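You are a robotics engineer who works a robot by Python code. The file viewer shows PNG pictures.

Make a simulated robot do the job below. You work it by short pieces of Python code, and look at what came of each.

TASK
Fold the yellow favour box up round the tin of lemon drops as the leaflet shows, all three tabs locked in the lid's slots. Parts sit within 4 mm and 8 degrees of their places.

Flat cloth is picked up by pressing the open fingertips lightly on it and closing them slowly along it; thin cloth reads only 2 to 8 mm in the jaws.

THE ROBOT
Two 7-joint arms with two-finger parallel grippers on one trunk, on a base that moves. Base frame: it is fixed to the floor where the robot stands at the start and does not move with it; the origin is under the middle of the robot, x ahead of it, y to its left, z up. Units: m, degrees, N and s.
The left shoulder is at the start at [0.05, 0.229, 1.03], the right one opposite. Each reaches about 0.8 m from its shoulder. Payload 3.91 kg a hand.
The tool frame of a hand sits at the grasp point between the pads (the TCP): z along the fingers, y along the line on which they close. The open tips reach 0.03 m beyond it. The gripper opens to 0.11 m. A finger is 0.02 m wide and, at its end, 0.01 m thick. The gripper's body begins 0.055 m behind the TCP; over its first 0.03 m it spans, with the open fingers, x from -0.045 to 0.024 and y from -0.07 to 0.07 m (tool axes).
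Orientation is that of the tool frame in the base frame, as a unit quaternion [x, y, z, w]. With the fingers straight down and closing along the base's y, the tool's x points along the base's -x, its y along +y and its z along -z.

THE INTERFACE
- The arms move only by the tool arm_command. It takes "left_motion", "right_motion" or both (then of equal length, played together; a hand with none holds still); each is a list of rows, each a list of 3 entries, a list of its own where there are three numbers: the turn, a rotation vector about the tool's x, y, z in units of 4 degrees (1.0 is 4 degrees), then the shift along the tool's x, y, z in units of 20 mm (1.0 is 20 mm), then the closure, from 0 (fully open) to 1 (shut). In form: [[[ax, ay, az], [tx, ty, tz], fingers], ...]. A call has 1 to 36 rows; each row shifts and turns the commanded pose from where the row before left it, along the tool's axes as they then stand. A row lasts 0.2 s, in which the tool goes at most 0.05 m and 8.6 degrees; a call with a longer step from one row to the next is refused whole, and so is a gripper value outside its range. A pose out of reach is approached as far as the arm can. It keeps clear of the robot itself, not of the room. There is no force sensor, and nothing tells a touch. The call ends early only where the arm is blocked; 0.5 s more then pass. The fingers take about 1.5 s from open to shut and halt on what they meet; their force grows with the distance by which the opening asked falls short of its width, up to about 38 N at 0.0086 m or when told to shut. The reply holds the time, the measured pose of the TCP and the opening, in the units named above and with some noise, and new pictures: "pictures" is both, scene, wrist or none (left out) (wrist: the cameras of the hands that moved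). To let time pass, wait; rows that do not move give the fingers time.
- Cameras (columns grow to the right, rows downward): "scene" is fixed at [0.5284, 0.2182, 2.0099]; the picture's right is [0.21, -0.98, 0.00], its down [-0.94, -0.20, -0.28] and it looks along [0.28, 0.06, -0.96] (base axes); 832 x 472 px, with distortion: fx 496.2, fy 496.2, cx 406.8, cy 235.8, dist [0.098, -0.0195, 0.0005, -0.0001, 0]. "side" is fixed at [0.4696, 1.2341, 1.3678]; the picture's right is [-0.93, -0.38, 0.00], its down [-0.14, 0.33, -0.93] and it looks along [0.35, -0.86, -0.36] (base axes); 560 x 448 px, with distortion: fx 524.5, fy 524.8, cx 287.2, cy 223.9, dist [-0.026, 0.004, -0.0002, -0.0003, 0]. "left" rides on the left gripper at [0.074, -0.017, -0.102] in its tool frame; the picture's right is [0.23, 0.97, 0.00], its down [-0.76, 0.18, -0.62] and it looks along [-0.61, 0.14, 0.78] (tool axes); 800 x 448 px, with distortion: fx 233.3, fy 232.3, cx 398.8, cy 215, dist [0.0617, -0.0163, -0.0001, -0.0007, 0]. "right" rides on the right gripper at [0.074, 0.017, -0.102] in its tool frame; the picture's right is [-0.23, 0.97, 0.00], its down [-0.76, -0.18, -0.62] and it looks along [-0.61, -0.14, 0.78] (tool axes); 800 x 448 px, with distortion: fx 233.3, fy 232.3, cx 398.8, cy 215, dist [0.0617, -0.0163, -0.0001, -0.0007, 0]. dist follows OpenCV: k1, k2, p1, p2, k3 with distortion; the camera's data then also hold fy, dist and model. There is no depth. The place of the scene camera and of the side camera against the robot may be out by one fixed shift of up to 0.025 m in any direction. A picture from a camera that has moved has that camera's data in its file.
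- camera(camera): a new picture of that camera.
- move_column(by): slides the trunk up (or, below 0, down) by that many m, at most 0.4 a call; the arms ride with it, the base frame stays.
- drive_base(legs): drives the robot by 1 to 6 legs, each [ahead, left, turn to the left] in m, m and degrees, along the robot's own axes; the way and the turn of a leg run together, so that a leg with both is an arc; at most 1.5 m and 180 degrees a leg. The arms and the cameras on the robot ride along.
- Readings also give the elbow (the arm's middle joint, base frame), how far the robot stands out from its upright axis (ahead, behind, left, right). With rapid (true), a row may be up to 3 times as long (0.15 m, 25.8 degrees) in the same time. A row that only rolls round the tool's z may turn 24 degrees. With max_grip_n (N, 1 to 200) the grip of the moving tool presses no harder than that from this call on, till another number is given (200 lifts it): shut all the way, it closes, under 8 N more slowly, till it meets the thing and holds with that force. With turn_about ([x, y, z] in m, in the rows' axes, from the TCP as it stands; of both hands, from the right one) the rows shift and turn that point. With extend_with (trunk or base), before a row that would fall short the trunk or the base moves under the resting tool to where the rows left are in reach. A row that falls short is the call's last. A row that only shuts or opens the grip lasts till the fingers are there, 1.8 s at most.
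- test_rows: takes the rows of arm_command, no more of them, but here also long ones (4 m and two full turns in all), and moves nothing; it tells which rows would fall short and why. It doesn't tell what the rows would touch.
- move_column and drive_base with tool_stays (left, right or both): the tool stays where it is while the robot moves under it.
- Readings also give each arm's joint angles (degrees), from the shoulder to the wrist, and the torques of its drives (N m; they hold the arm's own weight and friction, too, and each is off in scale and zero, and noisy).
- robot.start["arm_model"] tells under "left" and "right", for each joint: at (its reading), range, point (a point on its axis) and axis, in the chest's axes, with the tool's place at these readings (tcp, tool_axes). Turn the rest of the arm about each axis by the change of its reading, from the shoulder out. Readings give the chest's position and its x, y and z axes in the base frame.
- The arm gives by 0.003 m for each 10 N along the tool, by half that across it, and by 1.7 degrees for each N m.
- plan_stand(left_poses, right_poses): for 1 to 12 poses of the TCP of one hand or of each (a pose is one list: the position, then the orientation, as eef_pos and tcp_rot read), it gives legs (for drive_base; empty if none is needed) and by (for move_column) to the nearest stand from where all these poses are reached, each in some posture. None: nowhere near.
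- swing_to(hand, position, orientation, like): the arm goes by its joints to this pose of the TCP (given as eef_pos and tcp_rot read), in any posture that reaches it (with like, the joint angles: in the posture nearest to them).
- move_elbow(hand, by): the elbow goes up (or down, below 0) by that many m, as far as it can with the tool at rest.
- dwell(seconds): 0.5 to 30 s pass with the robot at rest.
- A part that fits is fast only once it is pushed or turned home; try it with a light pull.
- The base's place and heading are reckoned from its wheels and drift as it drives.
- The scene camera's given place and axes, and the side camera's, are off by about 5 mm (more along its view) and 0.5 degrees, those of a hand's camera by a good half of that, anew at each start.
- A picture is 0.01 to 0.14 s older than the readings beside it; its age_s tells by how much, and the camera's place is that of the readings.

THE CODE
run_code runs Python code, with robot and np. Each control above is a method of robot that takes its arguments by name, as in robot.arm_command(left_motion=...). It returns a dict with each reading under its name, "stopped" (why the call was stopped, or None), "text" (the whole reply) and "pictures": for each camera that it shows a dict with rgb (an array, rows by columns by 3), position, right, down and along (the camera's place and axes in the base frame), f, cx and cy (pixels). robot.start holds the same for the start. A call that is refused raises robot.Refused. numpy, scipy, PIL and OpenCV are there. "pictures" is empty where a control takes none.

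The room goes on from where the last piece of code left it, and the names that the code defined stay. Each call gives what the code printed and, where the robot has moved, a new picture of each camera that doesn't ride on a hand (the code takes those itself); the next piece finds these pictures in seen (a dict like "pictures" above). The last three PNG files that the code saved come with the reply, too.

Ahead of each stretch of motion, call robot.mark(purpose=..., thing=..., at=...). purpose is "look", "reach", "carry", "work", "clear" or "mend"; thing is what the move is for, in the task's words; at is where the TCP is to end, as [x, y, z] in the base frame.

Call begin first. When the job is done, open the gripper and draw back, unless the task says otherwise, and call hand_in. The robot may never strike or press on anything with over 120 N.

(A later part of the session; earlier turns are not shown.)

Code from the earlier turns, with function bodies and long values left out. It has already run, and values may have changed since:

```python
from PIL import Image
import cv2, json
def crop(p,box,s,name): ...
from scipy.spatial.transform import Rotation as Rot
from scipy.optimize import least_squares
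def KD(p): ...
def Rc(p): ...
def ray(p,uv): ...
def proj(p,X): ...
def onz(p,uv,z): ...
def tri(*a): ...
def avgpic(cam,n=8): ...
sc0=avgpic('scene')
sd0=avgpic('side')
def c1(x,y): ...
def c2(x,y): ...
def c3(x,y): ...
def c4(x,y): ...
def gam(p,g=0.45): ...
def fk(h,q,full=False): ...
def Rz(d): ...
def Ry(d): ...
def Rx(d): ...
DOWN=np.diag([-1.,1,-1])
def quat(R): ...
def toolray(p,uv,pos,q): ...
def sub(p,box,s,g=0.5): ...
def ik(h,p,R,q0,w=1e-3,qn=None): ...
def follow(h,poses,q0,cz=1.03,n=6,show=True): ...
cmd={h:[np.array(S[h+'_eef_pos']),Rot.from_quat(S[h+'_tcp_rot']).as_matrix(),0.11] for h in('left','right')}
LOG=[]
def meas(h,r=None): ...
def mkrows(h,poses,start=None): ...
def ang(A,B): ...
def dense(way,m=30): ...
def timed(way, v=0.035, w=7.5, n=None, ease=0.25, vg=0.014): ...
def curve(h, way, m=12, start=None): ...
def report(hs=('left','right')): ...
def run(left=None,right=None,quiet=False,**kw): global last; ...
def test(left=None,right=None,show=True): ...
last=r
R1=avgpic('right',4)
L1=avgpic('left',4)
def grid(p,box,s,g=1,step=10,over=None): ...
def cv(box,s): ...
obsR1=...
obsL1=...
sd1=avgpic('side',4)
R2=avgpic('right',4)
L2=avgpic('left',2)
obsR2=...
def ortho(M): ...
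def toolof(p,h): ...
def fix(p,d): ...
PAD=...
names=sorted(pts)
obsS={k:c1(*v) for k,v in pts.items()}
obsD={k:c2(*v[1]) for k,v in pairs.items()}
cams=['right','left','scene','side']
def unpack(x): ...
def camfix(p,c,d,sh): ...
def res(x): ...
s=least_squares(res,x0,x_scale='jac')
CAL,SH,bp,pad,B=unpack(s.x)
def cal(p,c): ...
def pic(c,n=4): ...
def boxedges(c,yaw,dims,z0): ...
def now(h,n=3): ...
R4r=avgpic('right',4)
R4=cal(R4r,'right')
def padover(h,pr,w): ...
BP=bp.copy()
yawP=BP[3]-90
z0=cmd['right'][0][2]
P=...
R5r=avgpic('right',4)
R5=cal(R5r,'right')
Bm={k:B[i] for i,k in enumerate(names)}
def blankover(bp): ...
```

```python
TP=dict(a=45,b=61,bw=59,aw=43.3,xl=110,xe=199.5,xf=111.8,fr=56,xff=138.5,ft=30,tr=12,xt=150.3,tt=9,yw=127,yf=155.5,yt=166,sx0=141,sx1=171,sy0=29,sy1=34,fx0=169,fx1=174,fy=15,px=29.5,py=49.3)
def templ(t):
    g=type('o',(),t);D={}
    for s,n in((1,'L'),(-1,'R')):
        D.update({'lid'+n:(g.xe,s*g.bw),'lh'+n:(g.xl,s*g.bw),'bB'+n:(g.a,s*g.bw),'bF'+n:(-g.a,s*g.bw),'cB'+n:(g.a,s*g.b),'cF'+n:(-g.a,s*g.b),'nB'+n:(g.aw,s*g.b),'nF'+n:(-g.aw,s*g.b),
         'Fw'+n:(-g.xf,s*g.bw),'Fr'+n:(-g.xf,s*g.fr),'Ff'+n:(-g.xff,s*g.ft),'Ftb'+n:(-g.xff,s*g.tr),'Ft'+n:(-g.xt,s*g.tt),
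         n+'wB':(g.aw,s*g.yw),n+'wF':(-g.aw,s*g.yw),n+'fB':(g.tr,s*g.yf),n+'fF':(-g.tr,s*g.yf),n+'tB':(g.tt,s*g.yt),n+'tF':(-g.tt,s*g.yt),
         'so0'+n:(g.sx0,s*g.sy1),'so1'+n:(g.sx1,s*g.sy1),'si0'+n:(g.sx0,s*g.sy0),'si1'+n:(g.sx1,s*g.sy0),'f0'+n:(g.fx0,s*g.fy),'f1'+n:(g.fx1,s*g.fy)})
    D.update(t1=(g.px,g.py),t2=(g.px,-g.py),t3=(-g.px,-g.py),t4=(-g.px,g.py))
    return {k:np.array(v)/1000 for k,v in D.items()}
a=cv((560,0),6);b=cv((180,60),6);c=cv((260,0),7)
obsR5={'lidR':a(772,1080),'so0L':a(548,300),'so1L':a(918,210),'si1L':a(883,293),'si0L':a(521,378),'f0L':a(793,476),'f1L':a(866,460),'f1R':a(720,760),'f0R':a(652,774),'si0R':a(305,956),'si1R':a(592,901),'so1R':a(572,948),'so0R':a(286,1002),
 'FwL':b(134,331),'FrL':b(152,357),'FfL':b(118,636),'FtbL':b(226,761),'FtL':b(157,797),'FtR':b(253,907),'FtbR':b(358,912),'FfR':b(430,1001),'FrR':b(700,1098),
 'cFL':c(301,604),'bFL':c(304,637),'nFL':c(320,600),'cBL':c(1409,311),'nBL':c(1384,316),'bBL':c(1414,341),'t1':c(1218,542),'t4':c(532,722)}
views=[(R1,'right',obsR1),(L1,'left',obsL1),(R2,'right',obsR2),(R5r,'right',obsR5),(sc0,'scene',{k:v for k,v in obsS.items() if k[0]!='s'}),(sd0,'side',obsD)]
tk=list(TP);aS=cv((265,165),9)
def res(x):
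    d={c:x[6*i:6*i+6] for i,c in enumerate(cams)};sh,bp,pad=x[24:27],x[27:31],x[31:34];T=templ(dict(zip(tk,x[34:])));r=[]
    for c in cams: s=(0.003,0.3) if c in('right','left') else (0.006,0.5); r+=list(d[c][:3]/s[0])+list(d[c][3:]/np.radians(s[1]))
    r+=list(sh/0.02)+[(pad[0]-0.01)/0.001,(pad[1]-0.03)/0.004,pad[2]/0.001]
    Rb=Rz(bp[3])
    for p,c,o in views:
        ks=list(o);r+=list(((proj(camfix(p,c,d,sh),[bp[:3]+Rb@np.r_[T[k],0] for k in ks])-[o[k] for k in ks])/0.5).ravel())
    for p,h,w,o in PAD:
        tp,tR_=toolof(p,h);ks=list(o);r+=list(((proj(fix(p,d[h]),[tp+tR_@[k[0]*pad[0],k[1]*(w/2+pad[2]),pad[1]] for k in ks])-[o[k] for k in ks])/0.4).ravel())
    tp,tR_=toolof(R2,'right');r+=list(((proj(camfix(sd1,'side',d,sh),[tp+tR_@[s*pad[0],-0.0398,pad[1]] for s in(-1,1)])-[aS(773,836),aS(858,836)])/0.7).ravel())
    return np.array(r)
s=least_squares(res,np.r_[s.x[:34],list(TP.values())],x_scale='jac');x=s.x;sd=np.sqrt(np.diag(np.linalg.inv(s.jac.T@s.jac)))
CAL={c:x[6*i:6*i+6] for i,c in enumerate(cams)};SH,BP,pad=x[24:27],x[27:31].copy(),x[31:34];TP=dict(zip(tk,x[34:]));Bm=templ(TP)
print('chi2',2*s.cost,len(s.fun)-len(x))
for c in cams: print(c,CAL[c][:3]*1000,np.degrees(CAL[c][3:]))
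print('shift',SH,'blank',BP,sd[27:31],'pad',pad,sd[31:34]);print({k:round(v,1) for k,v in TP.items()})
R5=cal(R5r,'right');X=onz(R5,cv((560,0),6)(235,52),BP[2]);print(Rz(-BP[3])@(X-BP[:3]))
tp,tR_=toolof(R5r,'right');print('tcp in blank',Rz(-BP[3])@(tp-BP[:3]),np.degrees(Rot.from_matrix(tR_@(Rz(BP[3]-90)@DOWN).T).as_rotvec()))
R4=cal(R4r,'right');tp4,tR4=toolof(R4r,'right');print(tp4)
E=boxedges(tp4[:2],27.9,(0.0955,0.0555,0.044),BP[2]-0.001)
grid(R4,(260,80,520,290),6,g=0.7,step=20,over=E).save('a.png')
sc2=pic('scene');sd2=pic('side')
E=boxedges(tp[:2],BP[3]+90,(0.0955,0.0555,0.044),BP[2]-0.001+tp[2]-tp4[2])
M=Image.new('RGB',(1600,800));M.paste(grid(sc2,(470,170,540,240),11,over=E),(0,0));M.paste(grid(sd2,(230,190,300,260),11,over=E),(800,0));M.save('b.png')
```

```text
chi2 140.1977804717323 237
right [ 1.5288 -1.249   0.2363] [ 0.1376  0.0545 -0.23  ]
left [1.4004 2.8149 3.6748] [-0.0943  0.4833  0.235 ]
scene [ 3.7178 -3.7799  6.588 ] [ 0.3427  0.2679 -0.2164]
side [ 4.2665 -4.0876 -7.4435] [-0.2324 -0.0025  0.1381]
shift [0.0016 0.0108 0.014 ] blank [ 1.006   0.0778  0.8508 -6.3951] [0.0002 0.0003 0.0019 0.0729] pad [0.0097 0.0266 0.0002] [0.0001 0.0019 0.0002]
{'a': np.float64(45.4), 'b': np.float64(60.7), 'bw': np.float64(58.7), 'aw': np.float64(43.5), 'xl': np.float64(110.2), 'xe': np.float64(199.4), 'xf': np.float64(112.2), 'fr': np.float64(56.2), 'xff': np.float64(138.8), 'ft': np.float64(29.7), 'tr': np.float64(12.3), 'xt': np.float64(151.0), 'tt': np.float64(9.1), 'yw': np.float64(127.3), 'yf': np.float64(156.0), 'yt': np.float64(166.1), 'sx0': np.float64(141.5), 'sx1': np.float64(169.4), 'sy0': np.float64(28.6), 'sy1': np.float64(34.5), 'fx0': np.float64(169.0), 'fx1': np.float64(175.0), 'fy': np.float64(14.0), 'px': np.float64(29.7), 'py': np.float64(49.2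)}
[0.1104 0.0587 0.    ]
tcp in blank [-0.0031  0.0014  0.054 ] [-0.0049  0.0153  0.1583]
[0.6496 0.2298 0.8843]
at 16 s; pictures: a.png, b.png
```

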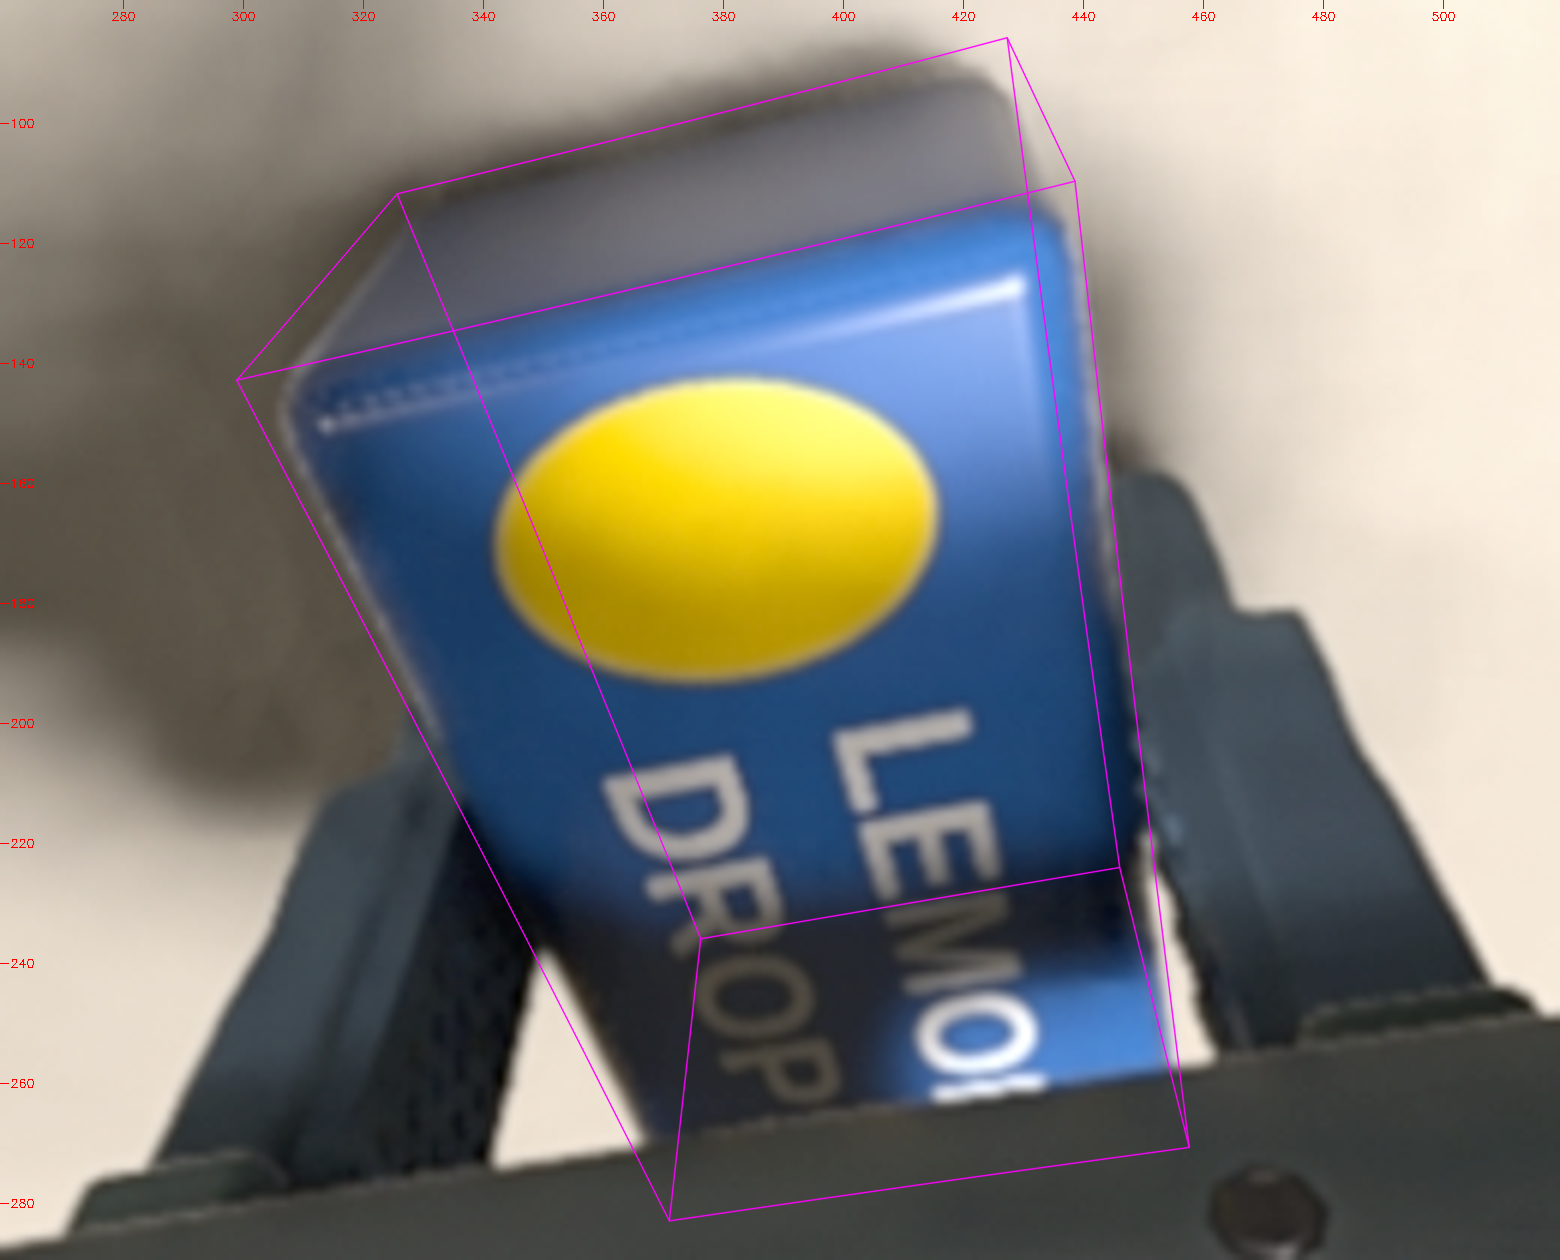

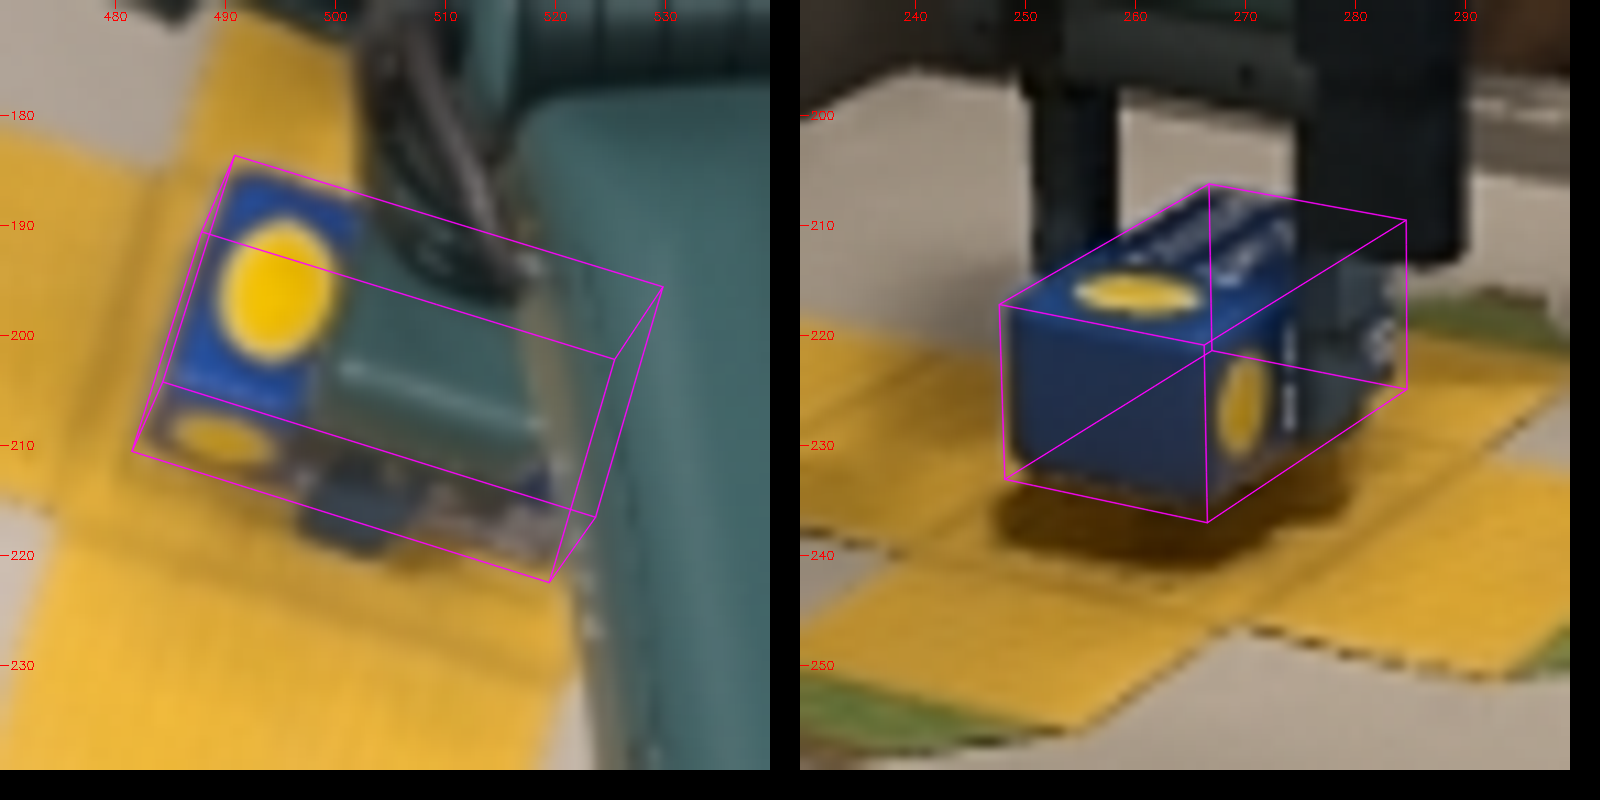

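```python
def sync(h):
    p,R=now(h,1);off=p-cmd[h][0];cmd[h][0]=p;cmd[h][1]=R;return off
print(sync('right'))
Rp=Rz(BP[3]-90)@DOWN
robot.mark(purpose="carry",thing="tin of lemon drops",at=[BP[0],BP[1],0.885])
P=timed(curve('right',[([BP[0],BP[1],0.894],Rp,0.04),([BP[0],BP[1],0.8852],Rp,0.04)]),v=0.008)
run(right=P);print(now('right',1)[0]-cmd['right'][0])
p,R,g=cmd['right']
run(right=[(p,R,0.06),(p,R,0.072),(p-[0,0,0.002],R,0.072),(p-[0,0,0.004],R,0.072)]);print(now('right',1)[0]-cmd['right'][0])
R6=pic('right')
grid(R6,(240,30,560,290),5,g=0.8,step=20,over=blankover(BP)).save('a.png')
```

```text
[-0.0003  0.0017 -0.0001]
t 17.4 rows 5 chest [0.3859, 0.2956, 1.0293]
right p [1.0055 0.0766 0.8866] dev mm [-0.5 -1.2  1.4] deg [-0.1 -0.1 -0.3] grip 0.0561 
   q [102.1, 7.2, -118.3, 32.9, -61.1, 86.3, -67.3] tq [18.31, -0.02, 2.88, -1.54, 0.14, -0.1, 0.01] elb [0.7124, 0.0104, 1.0871]
[ 0.0002 -0.0004 -0.0002]
t 19.0 rows 4 chest [0.386, 0.2956, 1.0292]
right p [1.0067 0.0772 0.8835] dev mm [ 0.7 -0.6  2.3] deg [-0.1 -0.1 -0.3] grip 0.0721 
   q [101.7, 7.0, -118.3, 32.9, -61.2, 86.0, -67.3] tq [17.88, 0.59, 2.61, -1.54, 0.02, -0.18, 0.08] elb [0.7106, 0.0126, 1.087]
[0.0007 0.0006 0.0009]
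at 19 s; pictures: scene, side, a.png
```

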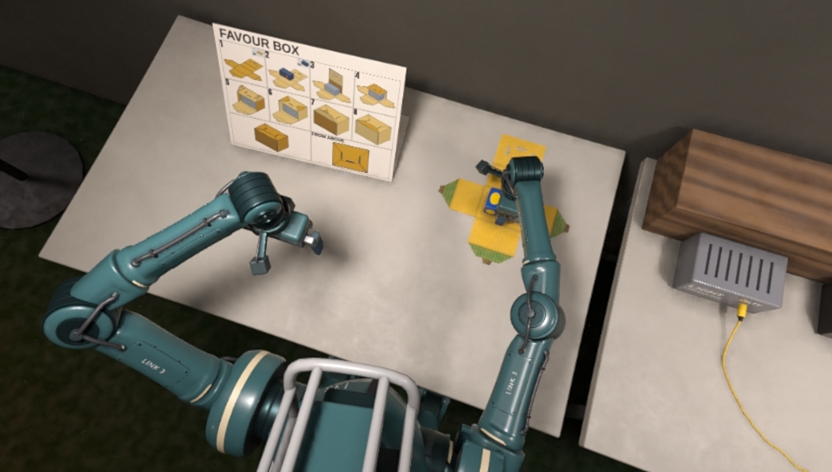

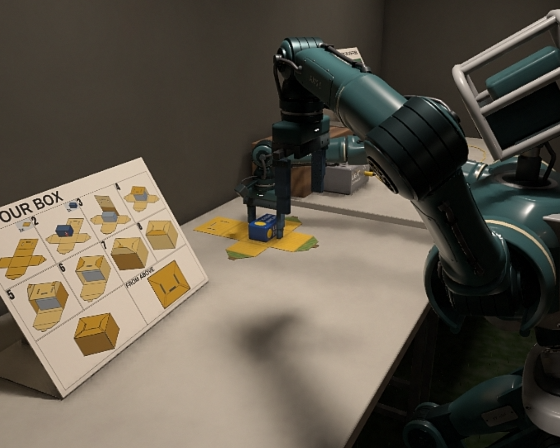

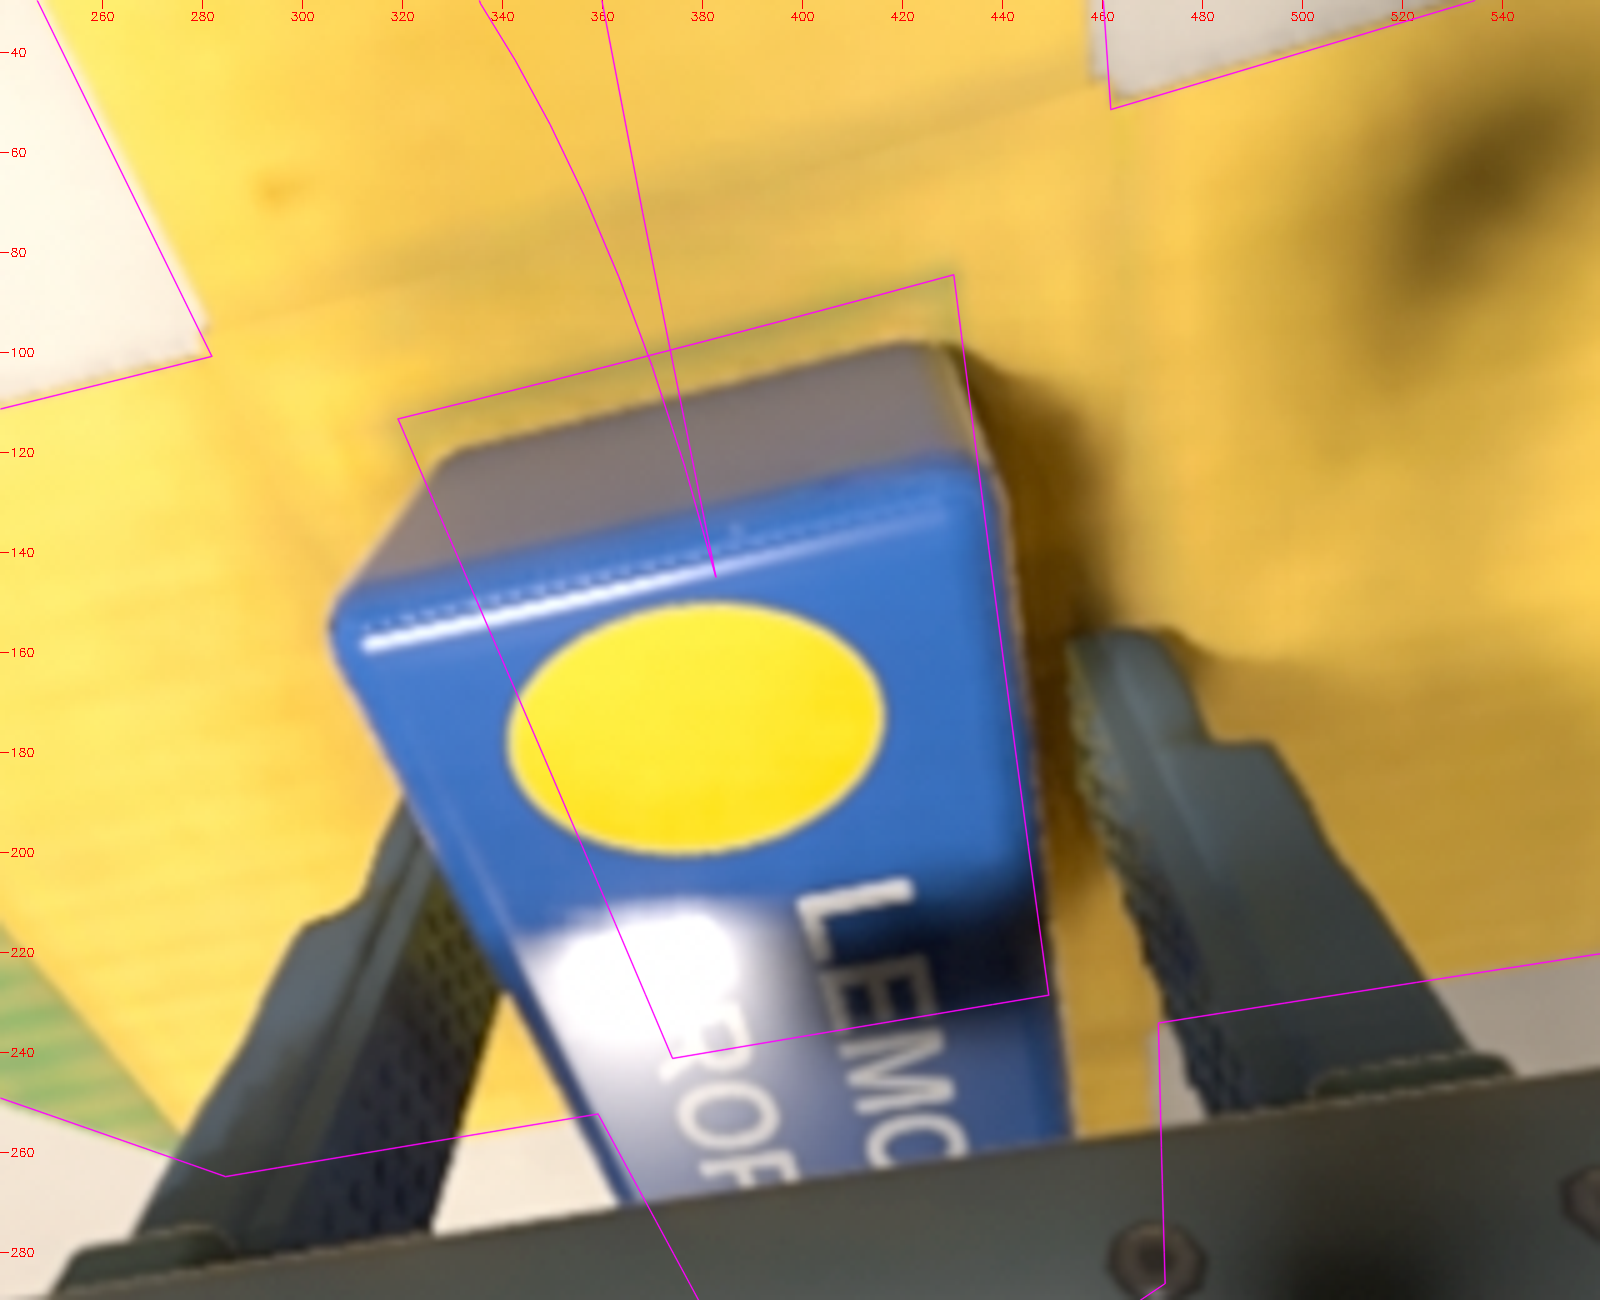

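```python
robot.mark(purpose="work",thing="favour box blank: slide it to the table's edge",at=[0.90,0.2,0.88])
p,R,g=cmd['right']
run(right=[(p-[0,0,0.0015],R,g),(p-[0,0,0.003],R,g)]);print(now('right',1)[0],now('right',1)[0]-cmd['right'][0])
```

```text
t 19.8 rows 2 chest [0.3857, 0.2958, 1.0293]
right p [1.0071 0.0767 0.8821] dev mm [ 1.1 -1.1  3.9] deg [-0.1 -0.1 -0.4] grip 0.072 
   q [101.6, 7.2, -118.2, 33.0, -61.3, 85.8, -67.2] tq [14.64, 0.35, 2.04, -0.66, 0.13, 0.19, 0.04] elb [0.7125, 0.0104, 1.0822]
[1.0065 0.0764 0.8815] [ 0.0005 -0.0013  0.0033]
at 20 s; pictures: scene, side
```

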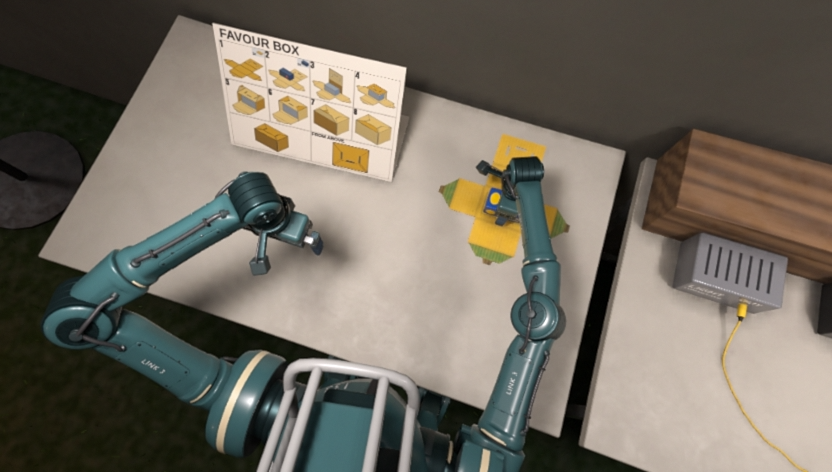

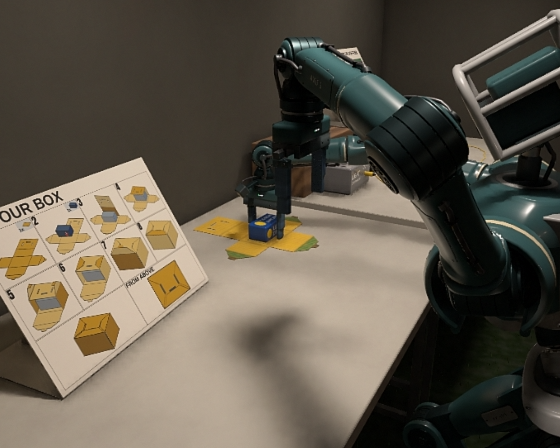

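```python
sc2=cal(sc0,'scene')
for n,uv in dict(FL=(39,256),FR=(559,436),BR=(625,151),leafR=(392,181),leafRb=(408,117)).items(): print(n,onz(sc2,uv,0.851))
def rob2base(x,y,r=None):
    r=r or last;c=np.array(r['chest position']);A=np.array(r['chest axes']);return c[:2]+x*A[0,:2]+y*A[1,:2]
endp=rob2base(0.55,-0.04);print(endp)
p0,R0c,g=cmd['right'];z=p0[2]
def dragpose(s):
    f=s**1.5;bow=np.sin(np.pi*s)*0.03
    return (np.r_[p0[:2]+(endp-p0[:2])*f-bow*np.array([1,0]),z],Rz(-180*s)@R0c,g)
lf=onz(sc2,(392,181),0.851)[:2]
print(min(np.linalg.norm(dragpose(s)[0][:2]+(Rz(BP[3]-180*s)@np.r_[v,0])[:2]-lf) for s in np.linspace(0,1,50) for v in Bm.values()))
print(max((dragpose(s)[0][:2]+(Rz(BP[3]-180*s)@np.r_[v,0])[:2])[0] for s in np.linspace(0,1,50) for v in Bm.values()))
test(right=[dragpose(s) for s in np.linspace(0,1,31)[1:]])
run(right=timed([dragpose(s) for s in np.linspace(0,0.2,10)],w=6));print(now('right',1)[0]-cmd['right'][0])
R7=pic('right',2);tp,tR_=now('right',1);bpx=np.r_[tp[:2],BP[2],BP[3]-36]
grid(R7,(100,0,700,300),2.8,step=20,over=blankover(bpx)[1:]).save('a.png')
```

```text
FL [0.6522 1.1178 0.851 ]
FR [ 0.5151 -0.1198  0.851 ]
BR [ 1.2244 -0.1983  0.851 ]
leafR [1.0177 0.364  0.851 ]
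leafRb [1.2042 0.3632 0.851 ]
[0.9288 0.1998]
0.053001865095724285
1.2106870428503396
every row is in reach
t 21.7 rows 8 chest [0.3847, 0.2966, 1.0299]
right p [0.9839 0.0867 0.8824] dev mm [ 2.5 -2.   4.2] deg [ 0.   0.  -0.2] grip 0.0721 
   q [107.0, 11.8, -123.0, 48.2, -57.8, 80.8, -24.4] tq [13.1, -0.38, 2.47, 0.0, 0.48, -0.02, 0.2] elb [0.7016, -0.013, 1.1092]
[ 0.0007 -0.0009  0.0021]
at 22 s; pictures: scene, side, a.png
```

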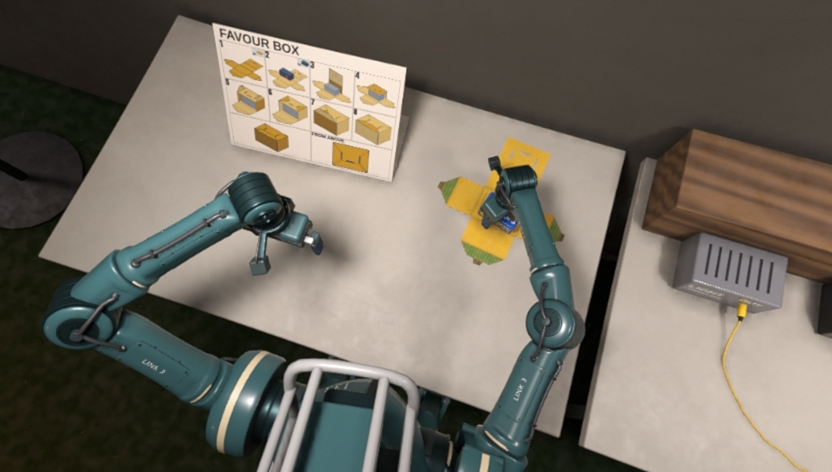

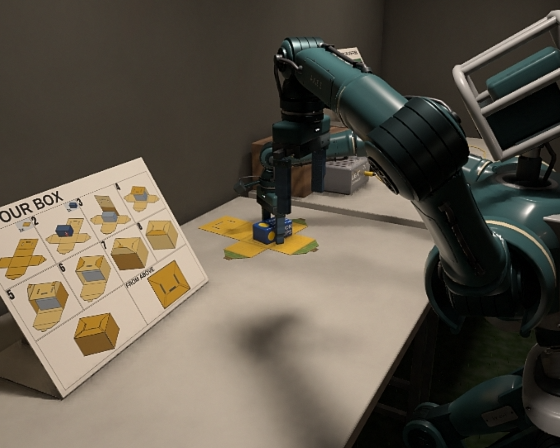

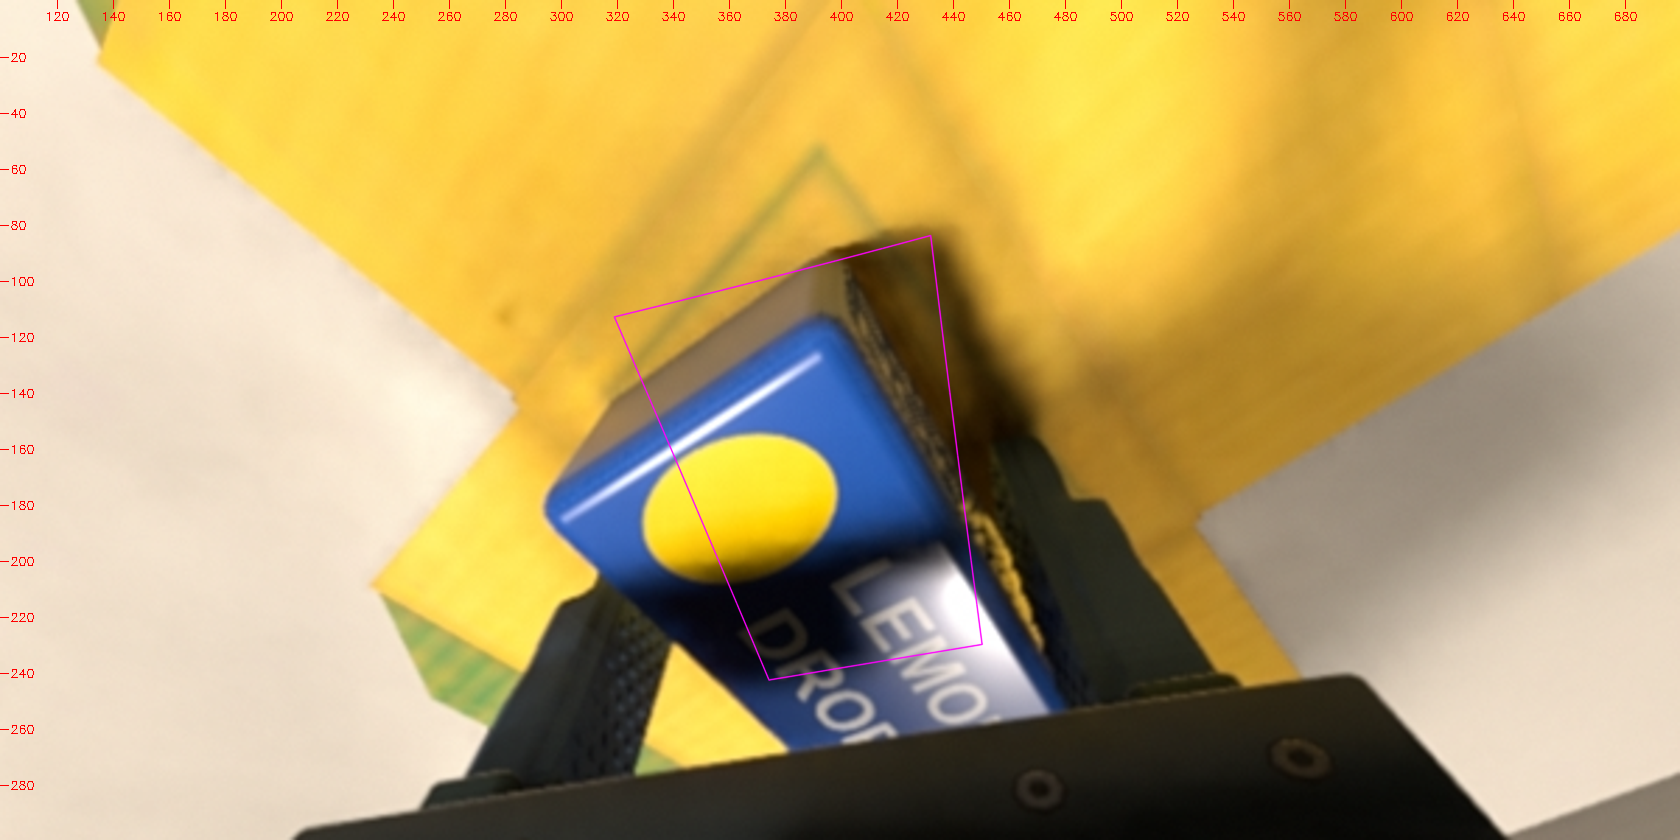

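```python
R7=pic('right',4);sc3=pic('scene');sd3=pic('side')
grid(R7,(0,0,800,300),2.2,step=20).save('a.png')
grid(sc3,(425,120,585,280),7).save('b.png')
b=cv((100,0),2.8)
o={'FwL':b(97,64),'FwR':None,'cFL':b(510,398),'t1':b(819,146),'bBR':b(1199,516)}
for k,uv in dict(A=b(97,64),B=b(514,403),C=b(370,585),D=b(1199,516),E=b(819,146)).items(): print(k,Rz(-BP[3])@(onz(R7,uv,BP[2])-BP[:3]))
```

```text
A [-0.0389  0.1385  0.    ]
B [-0.048   0.0713  0.    ]
C [-0.1146  0.0776  0.    ]
D [ 0.0285 -0.0574  0.    ]
E [0.0251 0.0521 0.    ]
at 22 s; pictures: a.png, b.png
```

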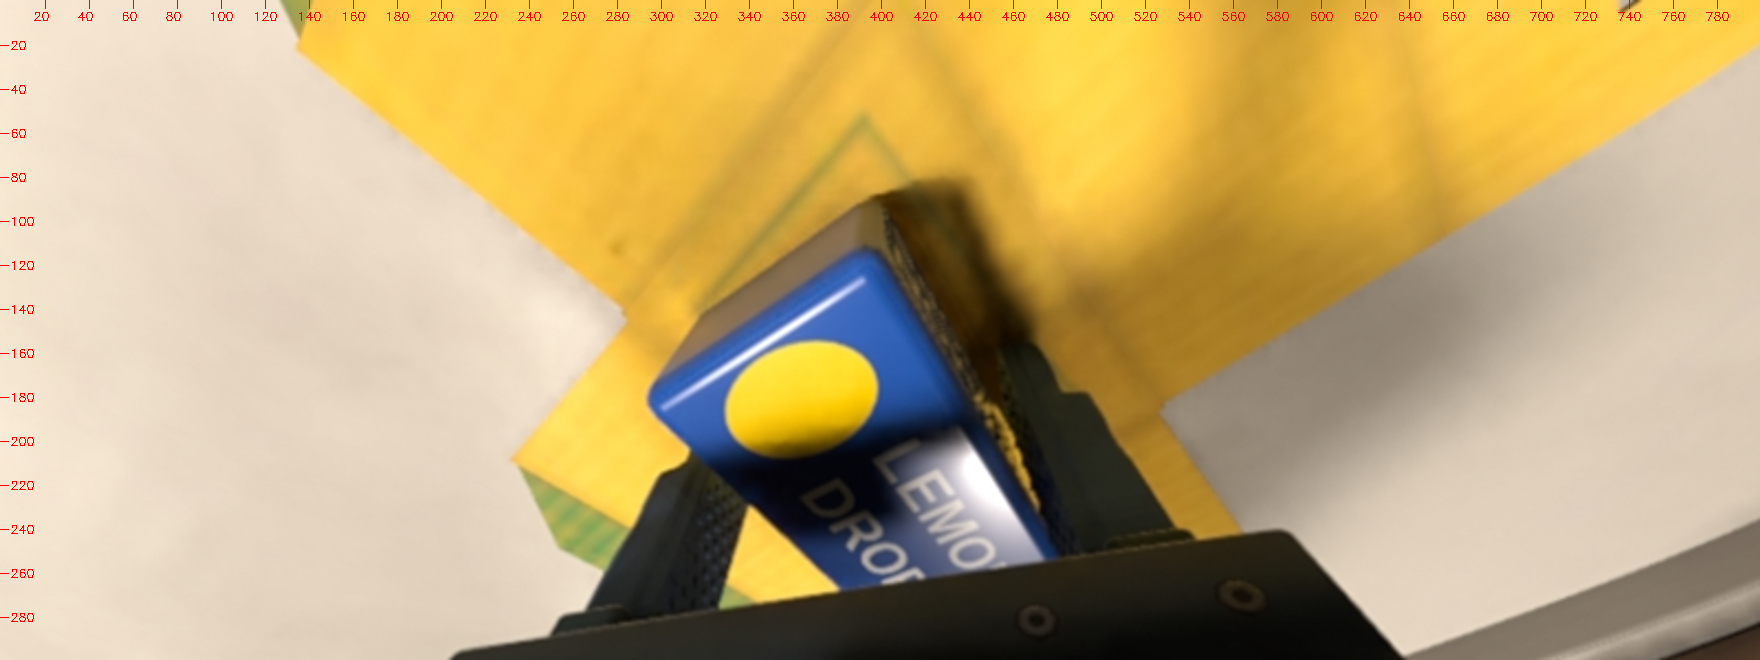

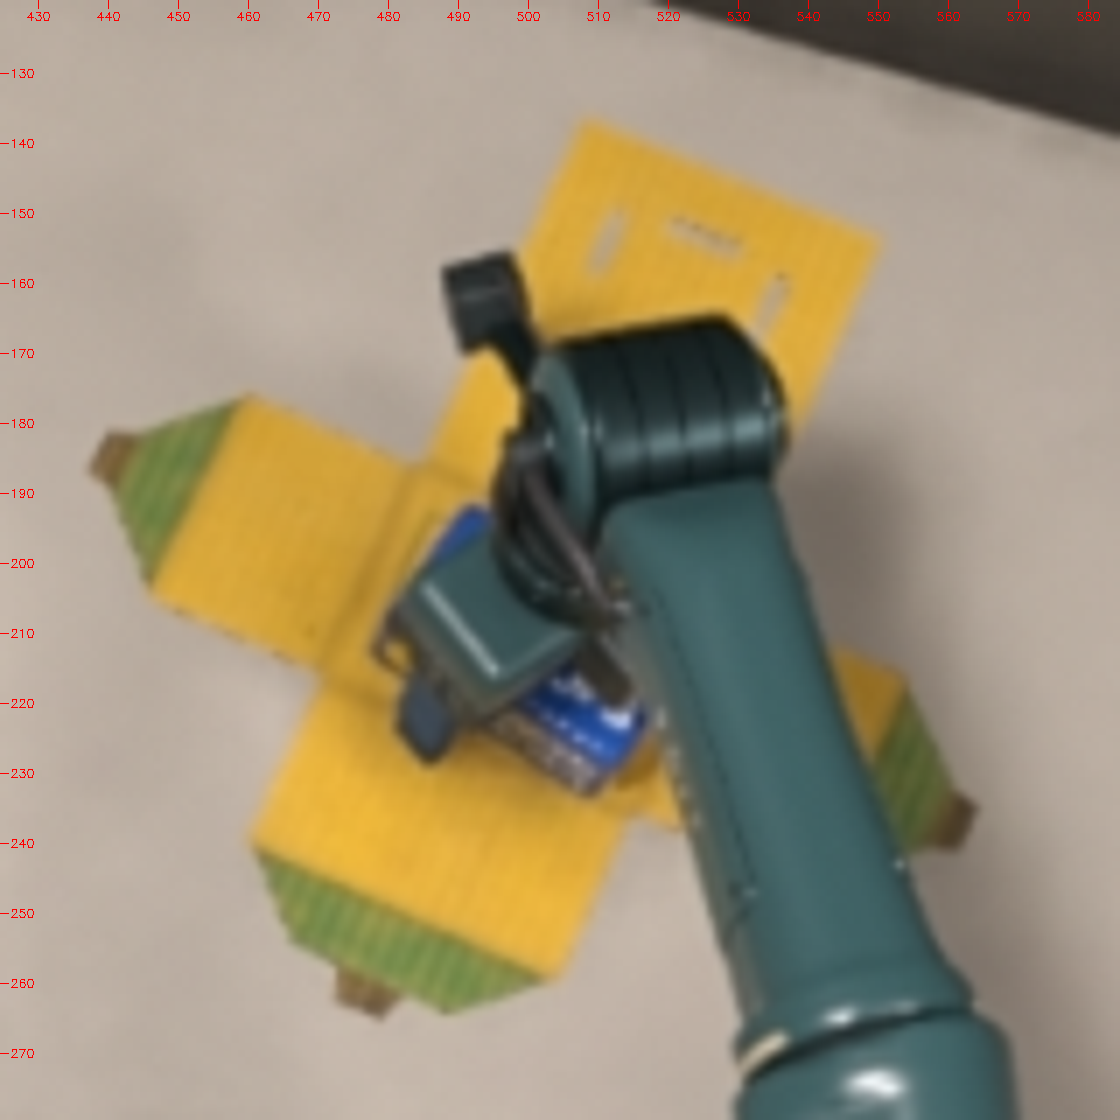

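```python
R7r=avgpic('right',4);tp,tR_=toolof(R7r,'right');print(tp)
def fingers(tp,tR_,w,zt=0.03): return [[tp+tR_@[sx*0.01,sy*(w/2),z] for sx,z in((1,-0.03),(1,zt),(-1,zt),(-1,-0.03))] for sy in(1,-1)]
M=Image.new('RGB',(1600,900));M.paste(grid(sd3,(245,195,305,260),13,g=0.6),(0,0));M.paste(grid(sd3,(245,195,305,260),13,g=0.6,over=fingers(tp,tR_,0.072,0.0266)),(800,0));M.save('a.png')
L3=pic('left',4)
grid(L3,(40,60,260,260),6,g=0.6).save('b.png')
grid(R7,(420,110,520,230),10,g=0.5).save('c.png')
```

```text
[0.9822 0.0878 0.8803]
at 22 s; pictures: a.png, b.png, c.png
```

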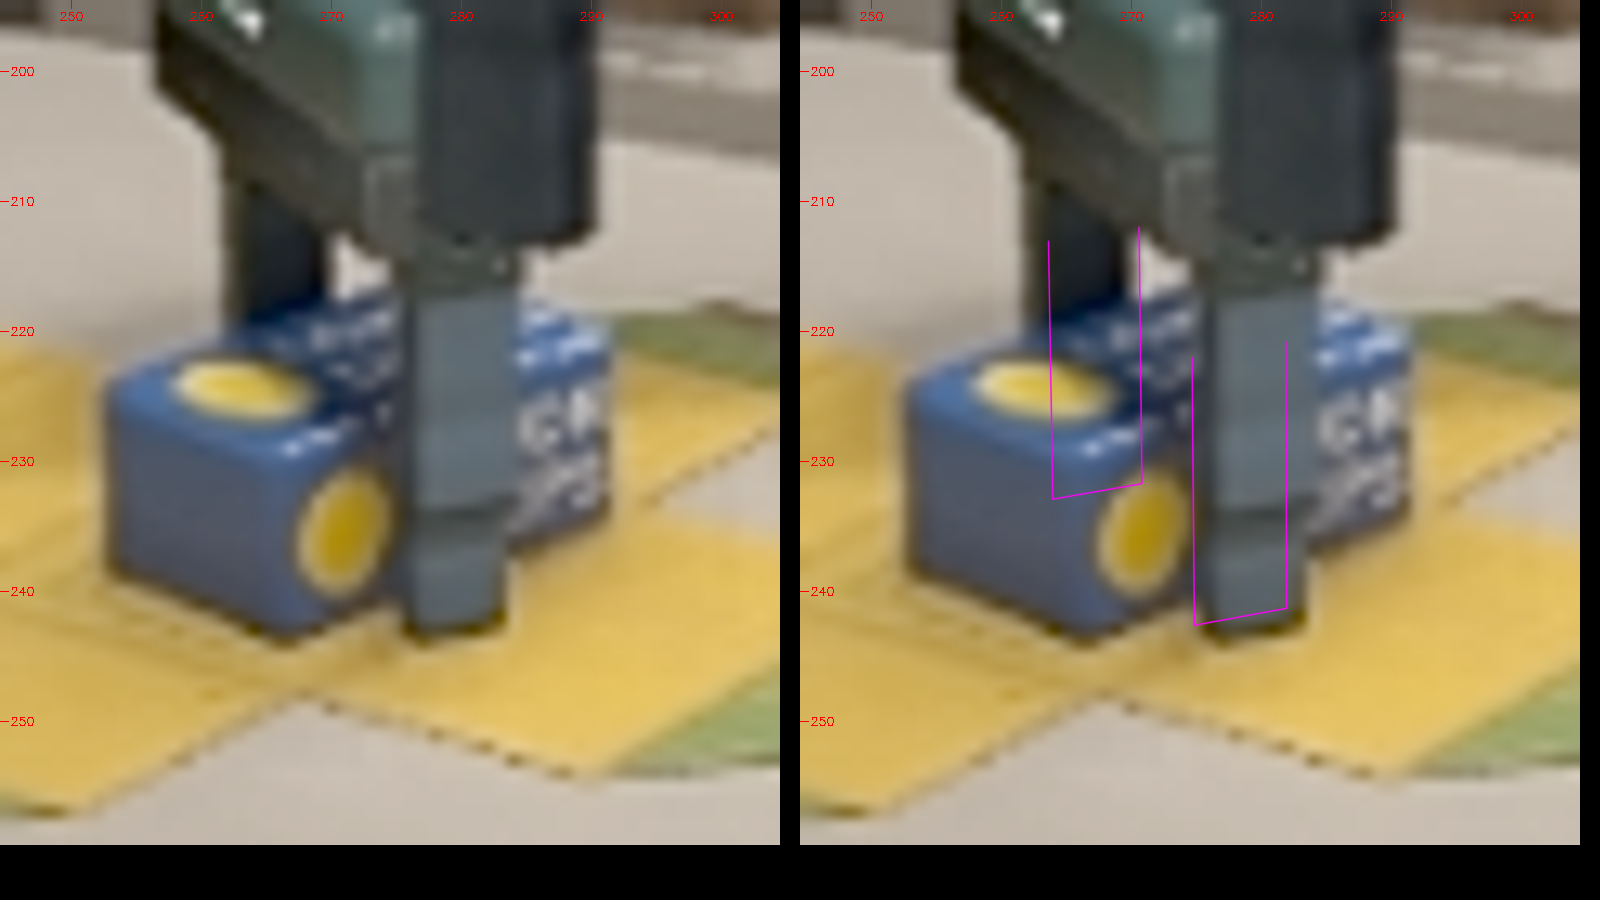

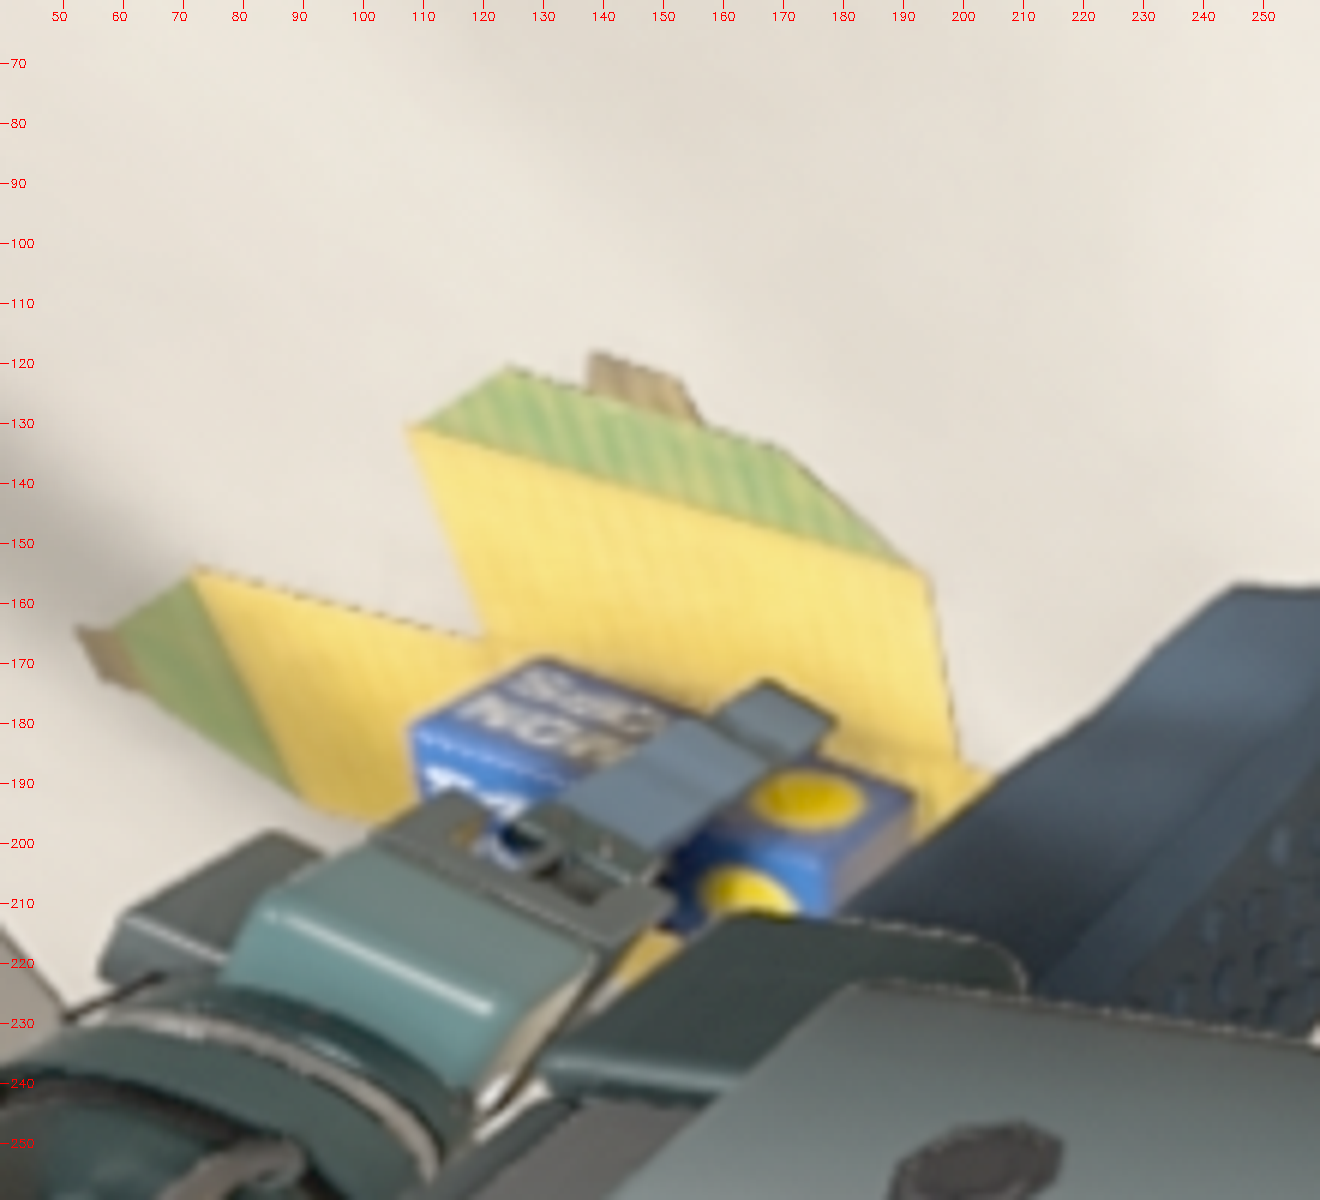

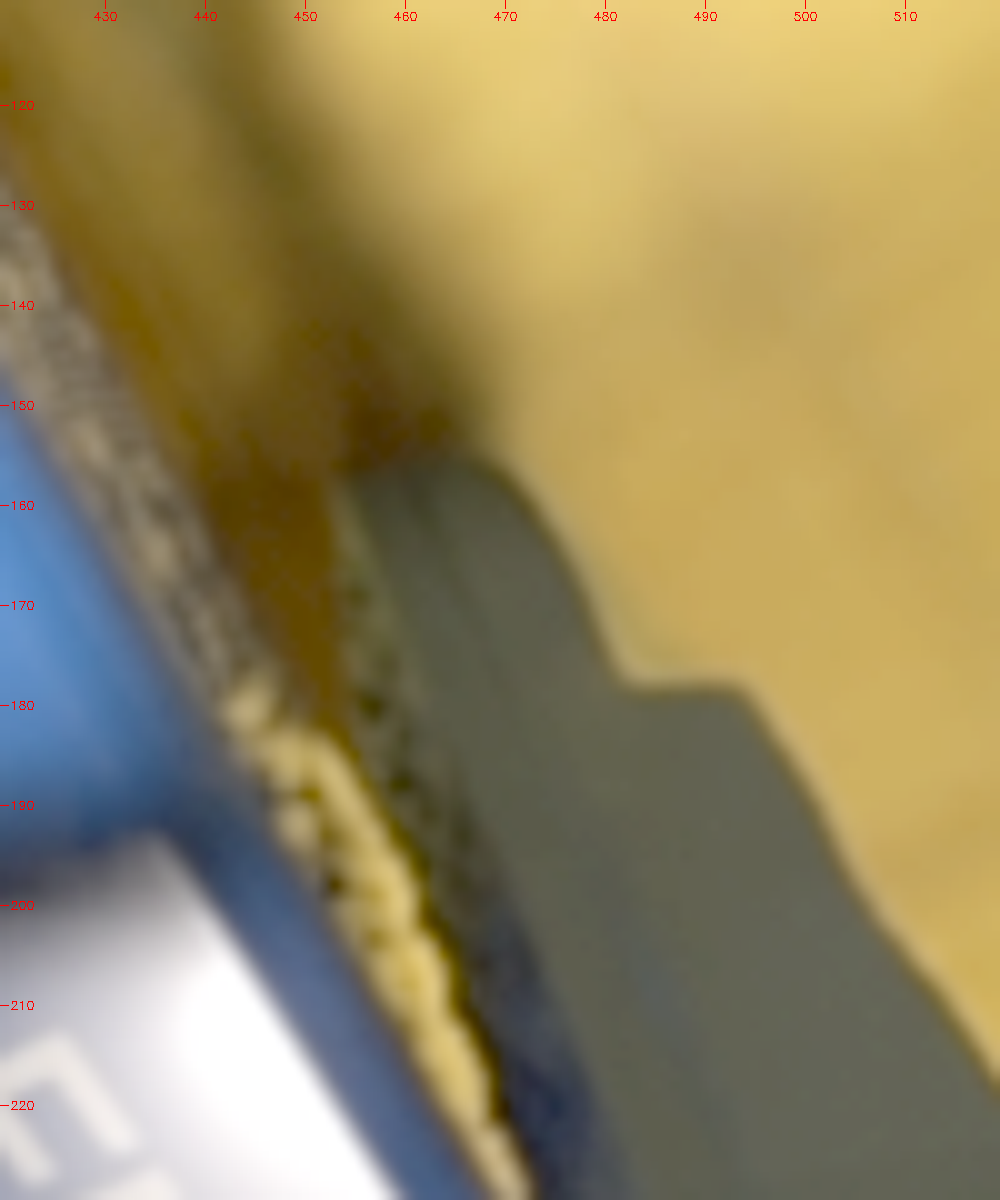

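```python
def fitblank(obs,bp0,free_z=False):
    def f(x):
        bp=np.r_[x[:2],x[3] if free_z else bp0[2],x[2]]
        return np.concatenate([(proj(p,[bp[:3]+Rz(bp[3])@np.r_[Bm[k],0] for k in o])-np.array(list(o.values()))).ravel() for p,o in obs])
    s=least_squares(f,[bp0[0],bp0[1],bp0[3]]+([bp0[2]] if free_z else []),x_scale='jac');x=s.x
    print('rms px',np.sqrt(np.mean(s.fun**2)).round(2));return np.r_[x[:2],x[3] if free_z else bp0[2],x[2]]
b=cv((100,0),2.8)
o7={'LwF':b(97,64),'cFL':b(510,398),'FwL':b(370,585),'cBR':b(1196,516),'t1':b(819,146)}
print(fitblank([(R7,o7)],BP,True));BP=fitblank([(R7,o7)],BP);print(BP)
def tinsil(p,c,yaw,dims=(0.095,0.056,0.044),r=0.003,z0=None):
    # outline of the rounded tin in a picture
    l,w,h=np.array(dims)/2-r;z0=BP[2] if z0 is None else z0
    sph=np.random.default_rng(0).normal(size=(150,3));sph/=np.linalg.norm(sph,axis=1)[:,None]
    X=np.concatenate([np.array([sx*l,sy*w,sz*h])+r*sph for sx in(1,-1) for sy in(1,-1) for sz in(1,-1)])
    X=X@Rz(yaw).T+np.r_[c[:2],z0+dims[2]/2];Y=(X-p['position'])@Rc(p).T
    hull=cv2.convexHull((Y[:,:2]/Y[:,2:]).astype(np.float32),returnPoints=False)[:,0];return [X[np.r_[hull,hull[0]]]]
A=onz(R7,b(838,243),BP[2]);B_=onz(R7,b(607,400),BP[2]);d=A-B_;print(A,B_,np.linalg.norm(d),np.degrees(np.arctan2(d[1],d[0])))
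ty=np.degrees(np.arctan2(d[1],d[0]))+90;tc=(A+B_)/2-Rz(ty)@[0.0465,0,0];print(tc,ty)
grid(R7,(260,60,520,290),5,g=0.7,step=20,over=tinsil(R7,tc,ty)).save('a.png')
grid(R6,(260,60,520,290),5,g=0.7,step=20,over=tinsil(R6,np.array([1.0063,0.0775]),-6.4+90)).save('b.png')
L3=pic('left',2);grid(L3,(80,140,220,240),8,g=0.6,over=tinsil(L3,tc,ty)).save('c.png')
```

```text
rms px 0.76
[  0.9967   0.0859   0.8504 -12.94  ]
rms px 0.84
[  0.9968   0.0858   0.8508 -12.9374]
[1.0273 0.1165 0.8508] [0.9775 0.1391 0.8508] 0.05461569099391502 -24.40553424835881
[0.9832 0.0854 0.8508] 65.5944657516412
at 22 s; pictures: a.png, b.png, c.png
```

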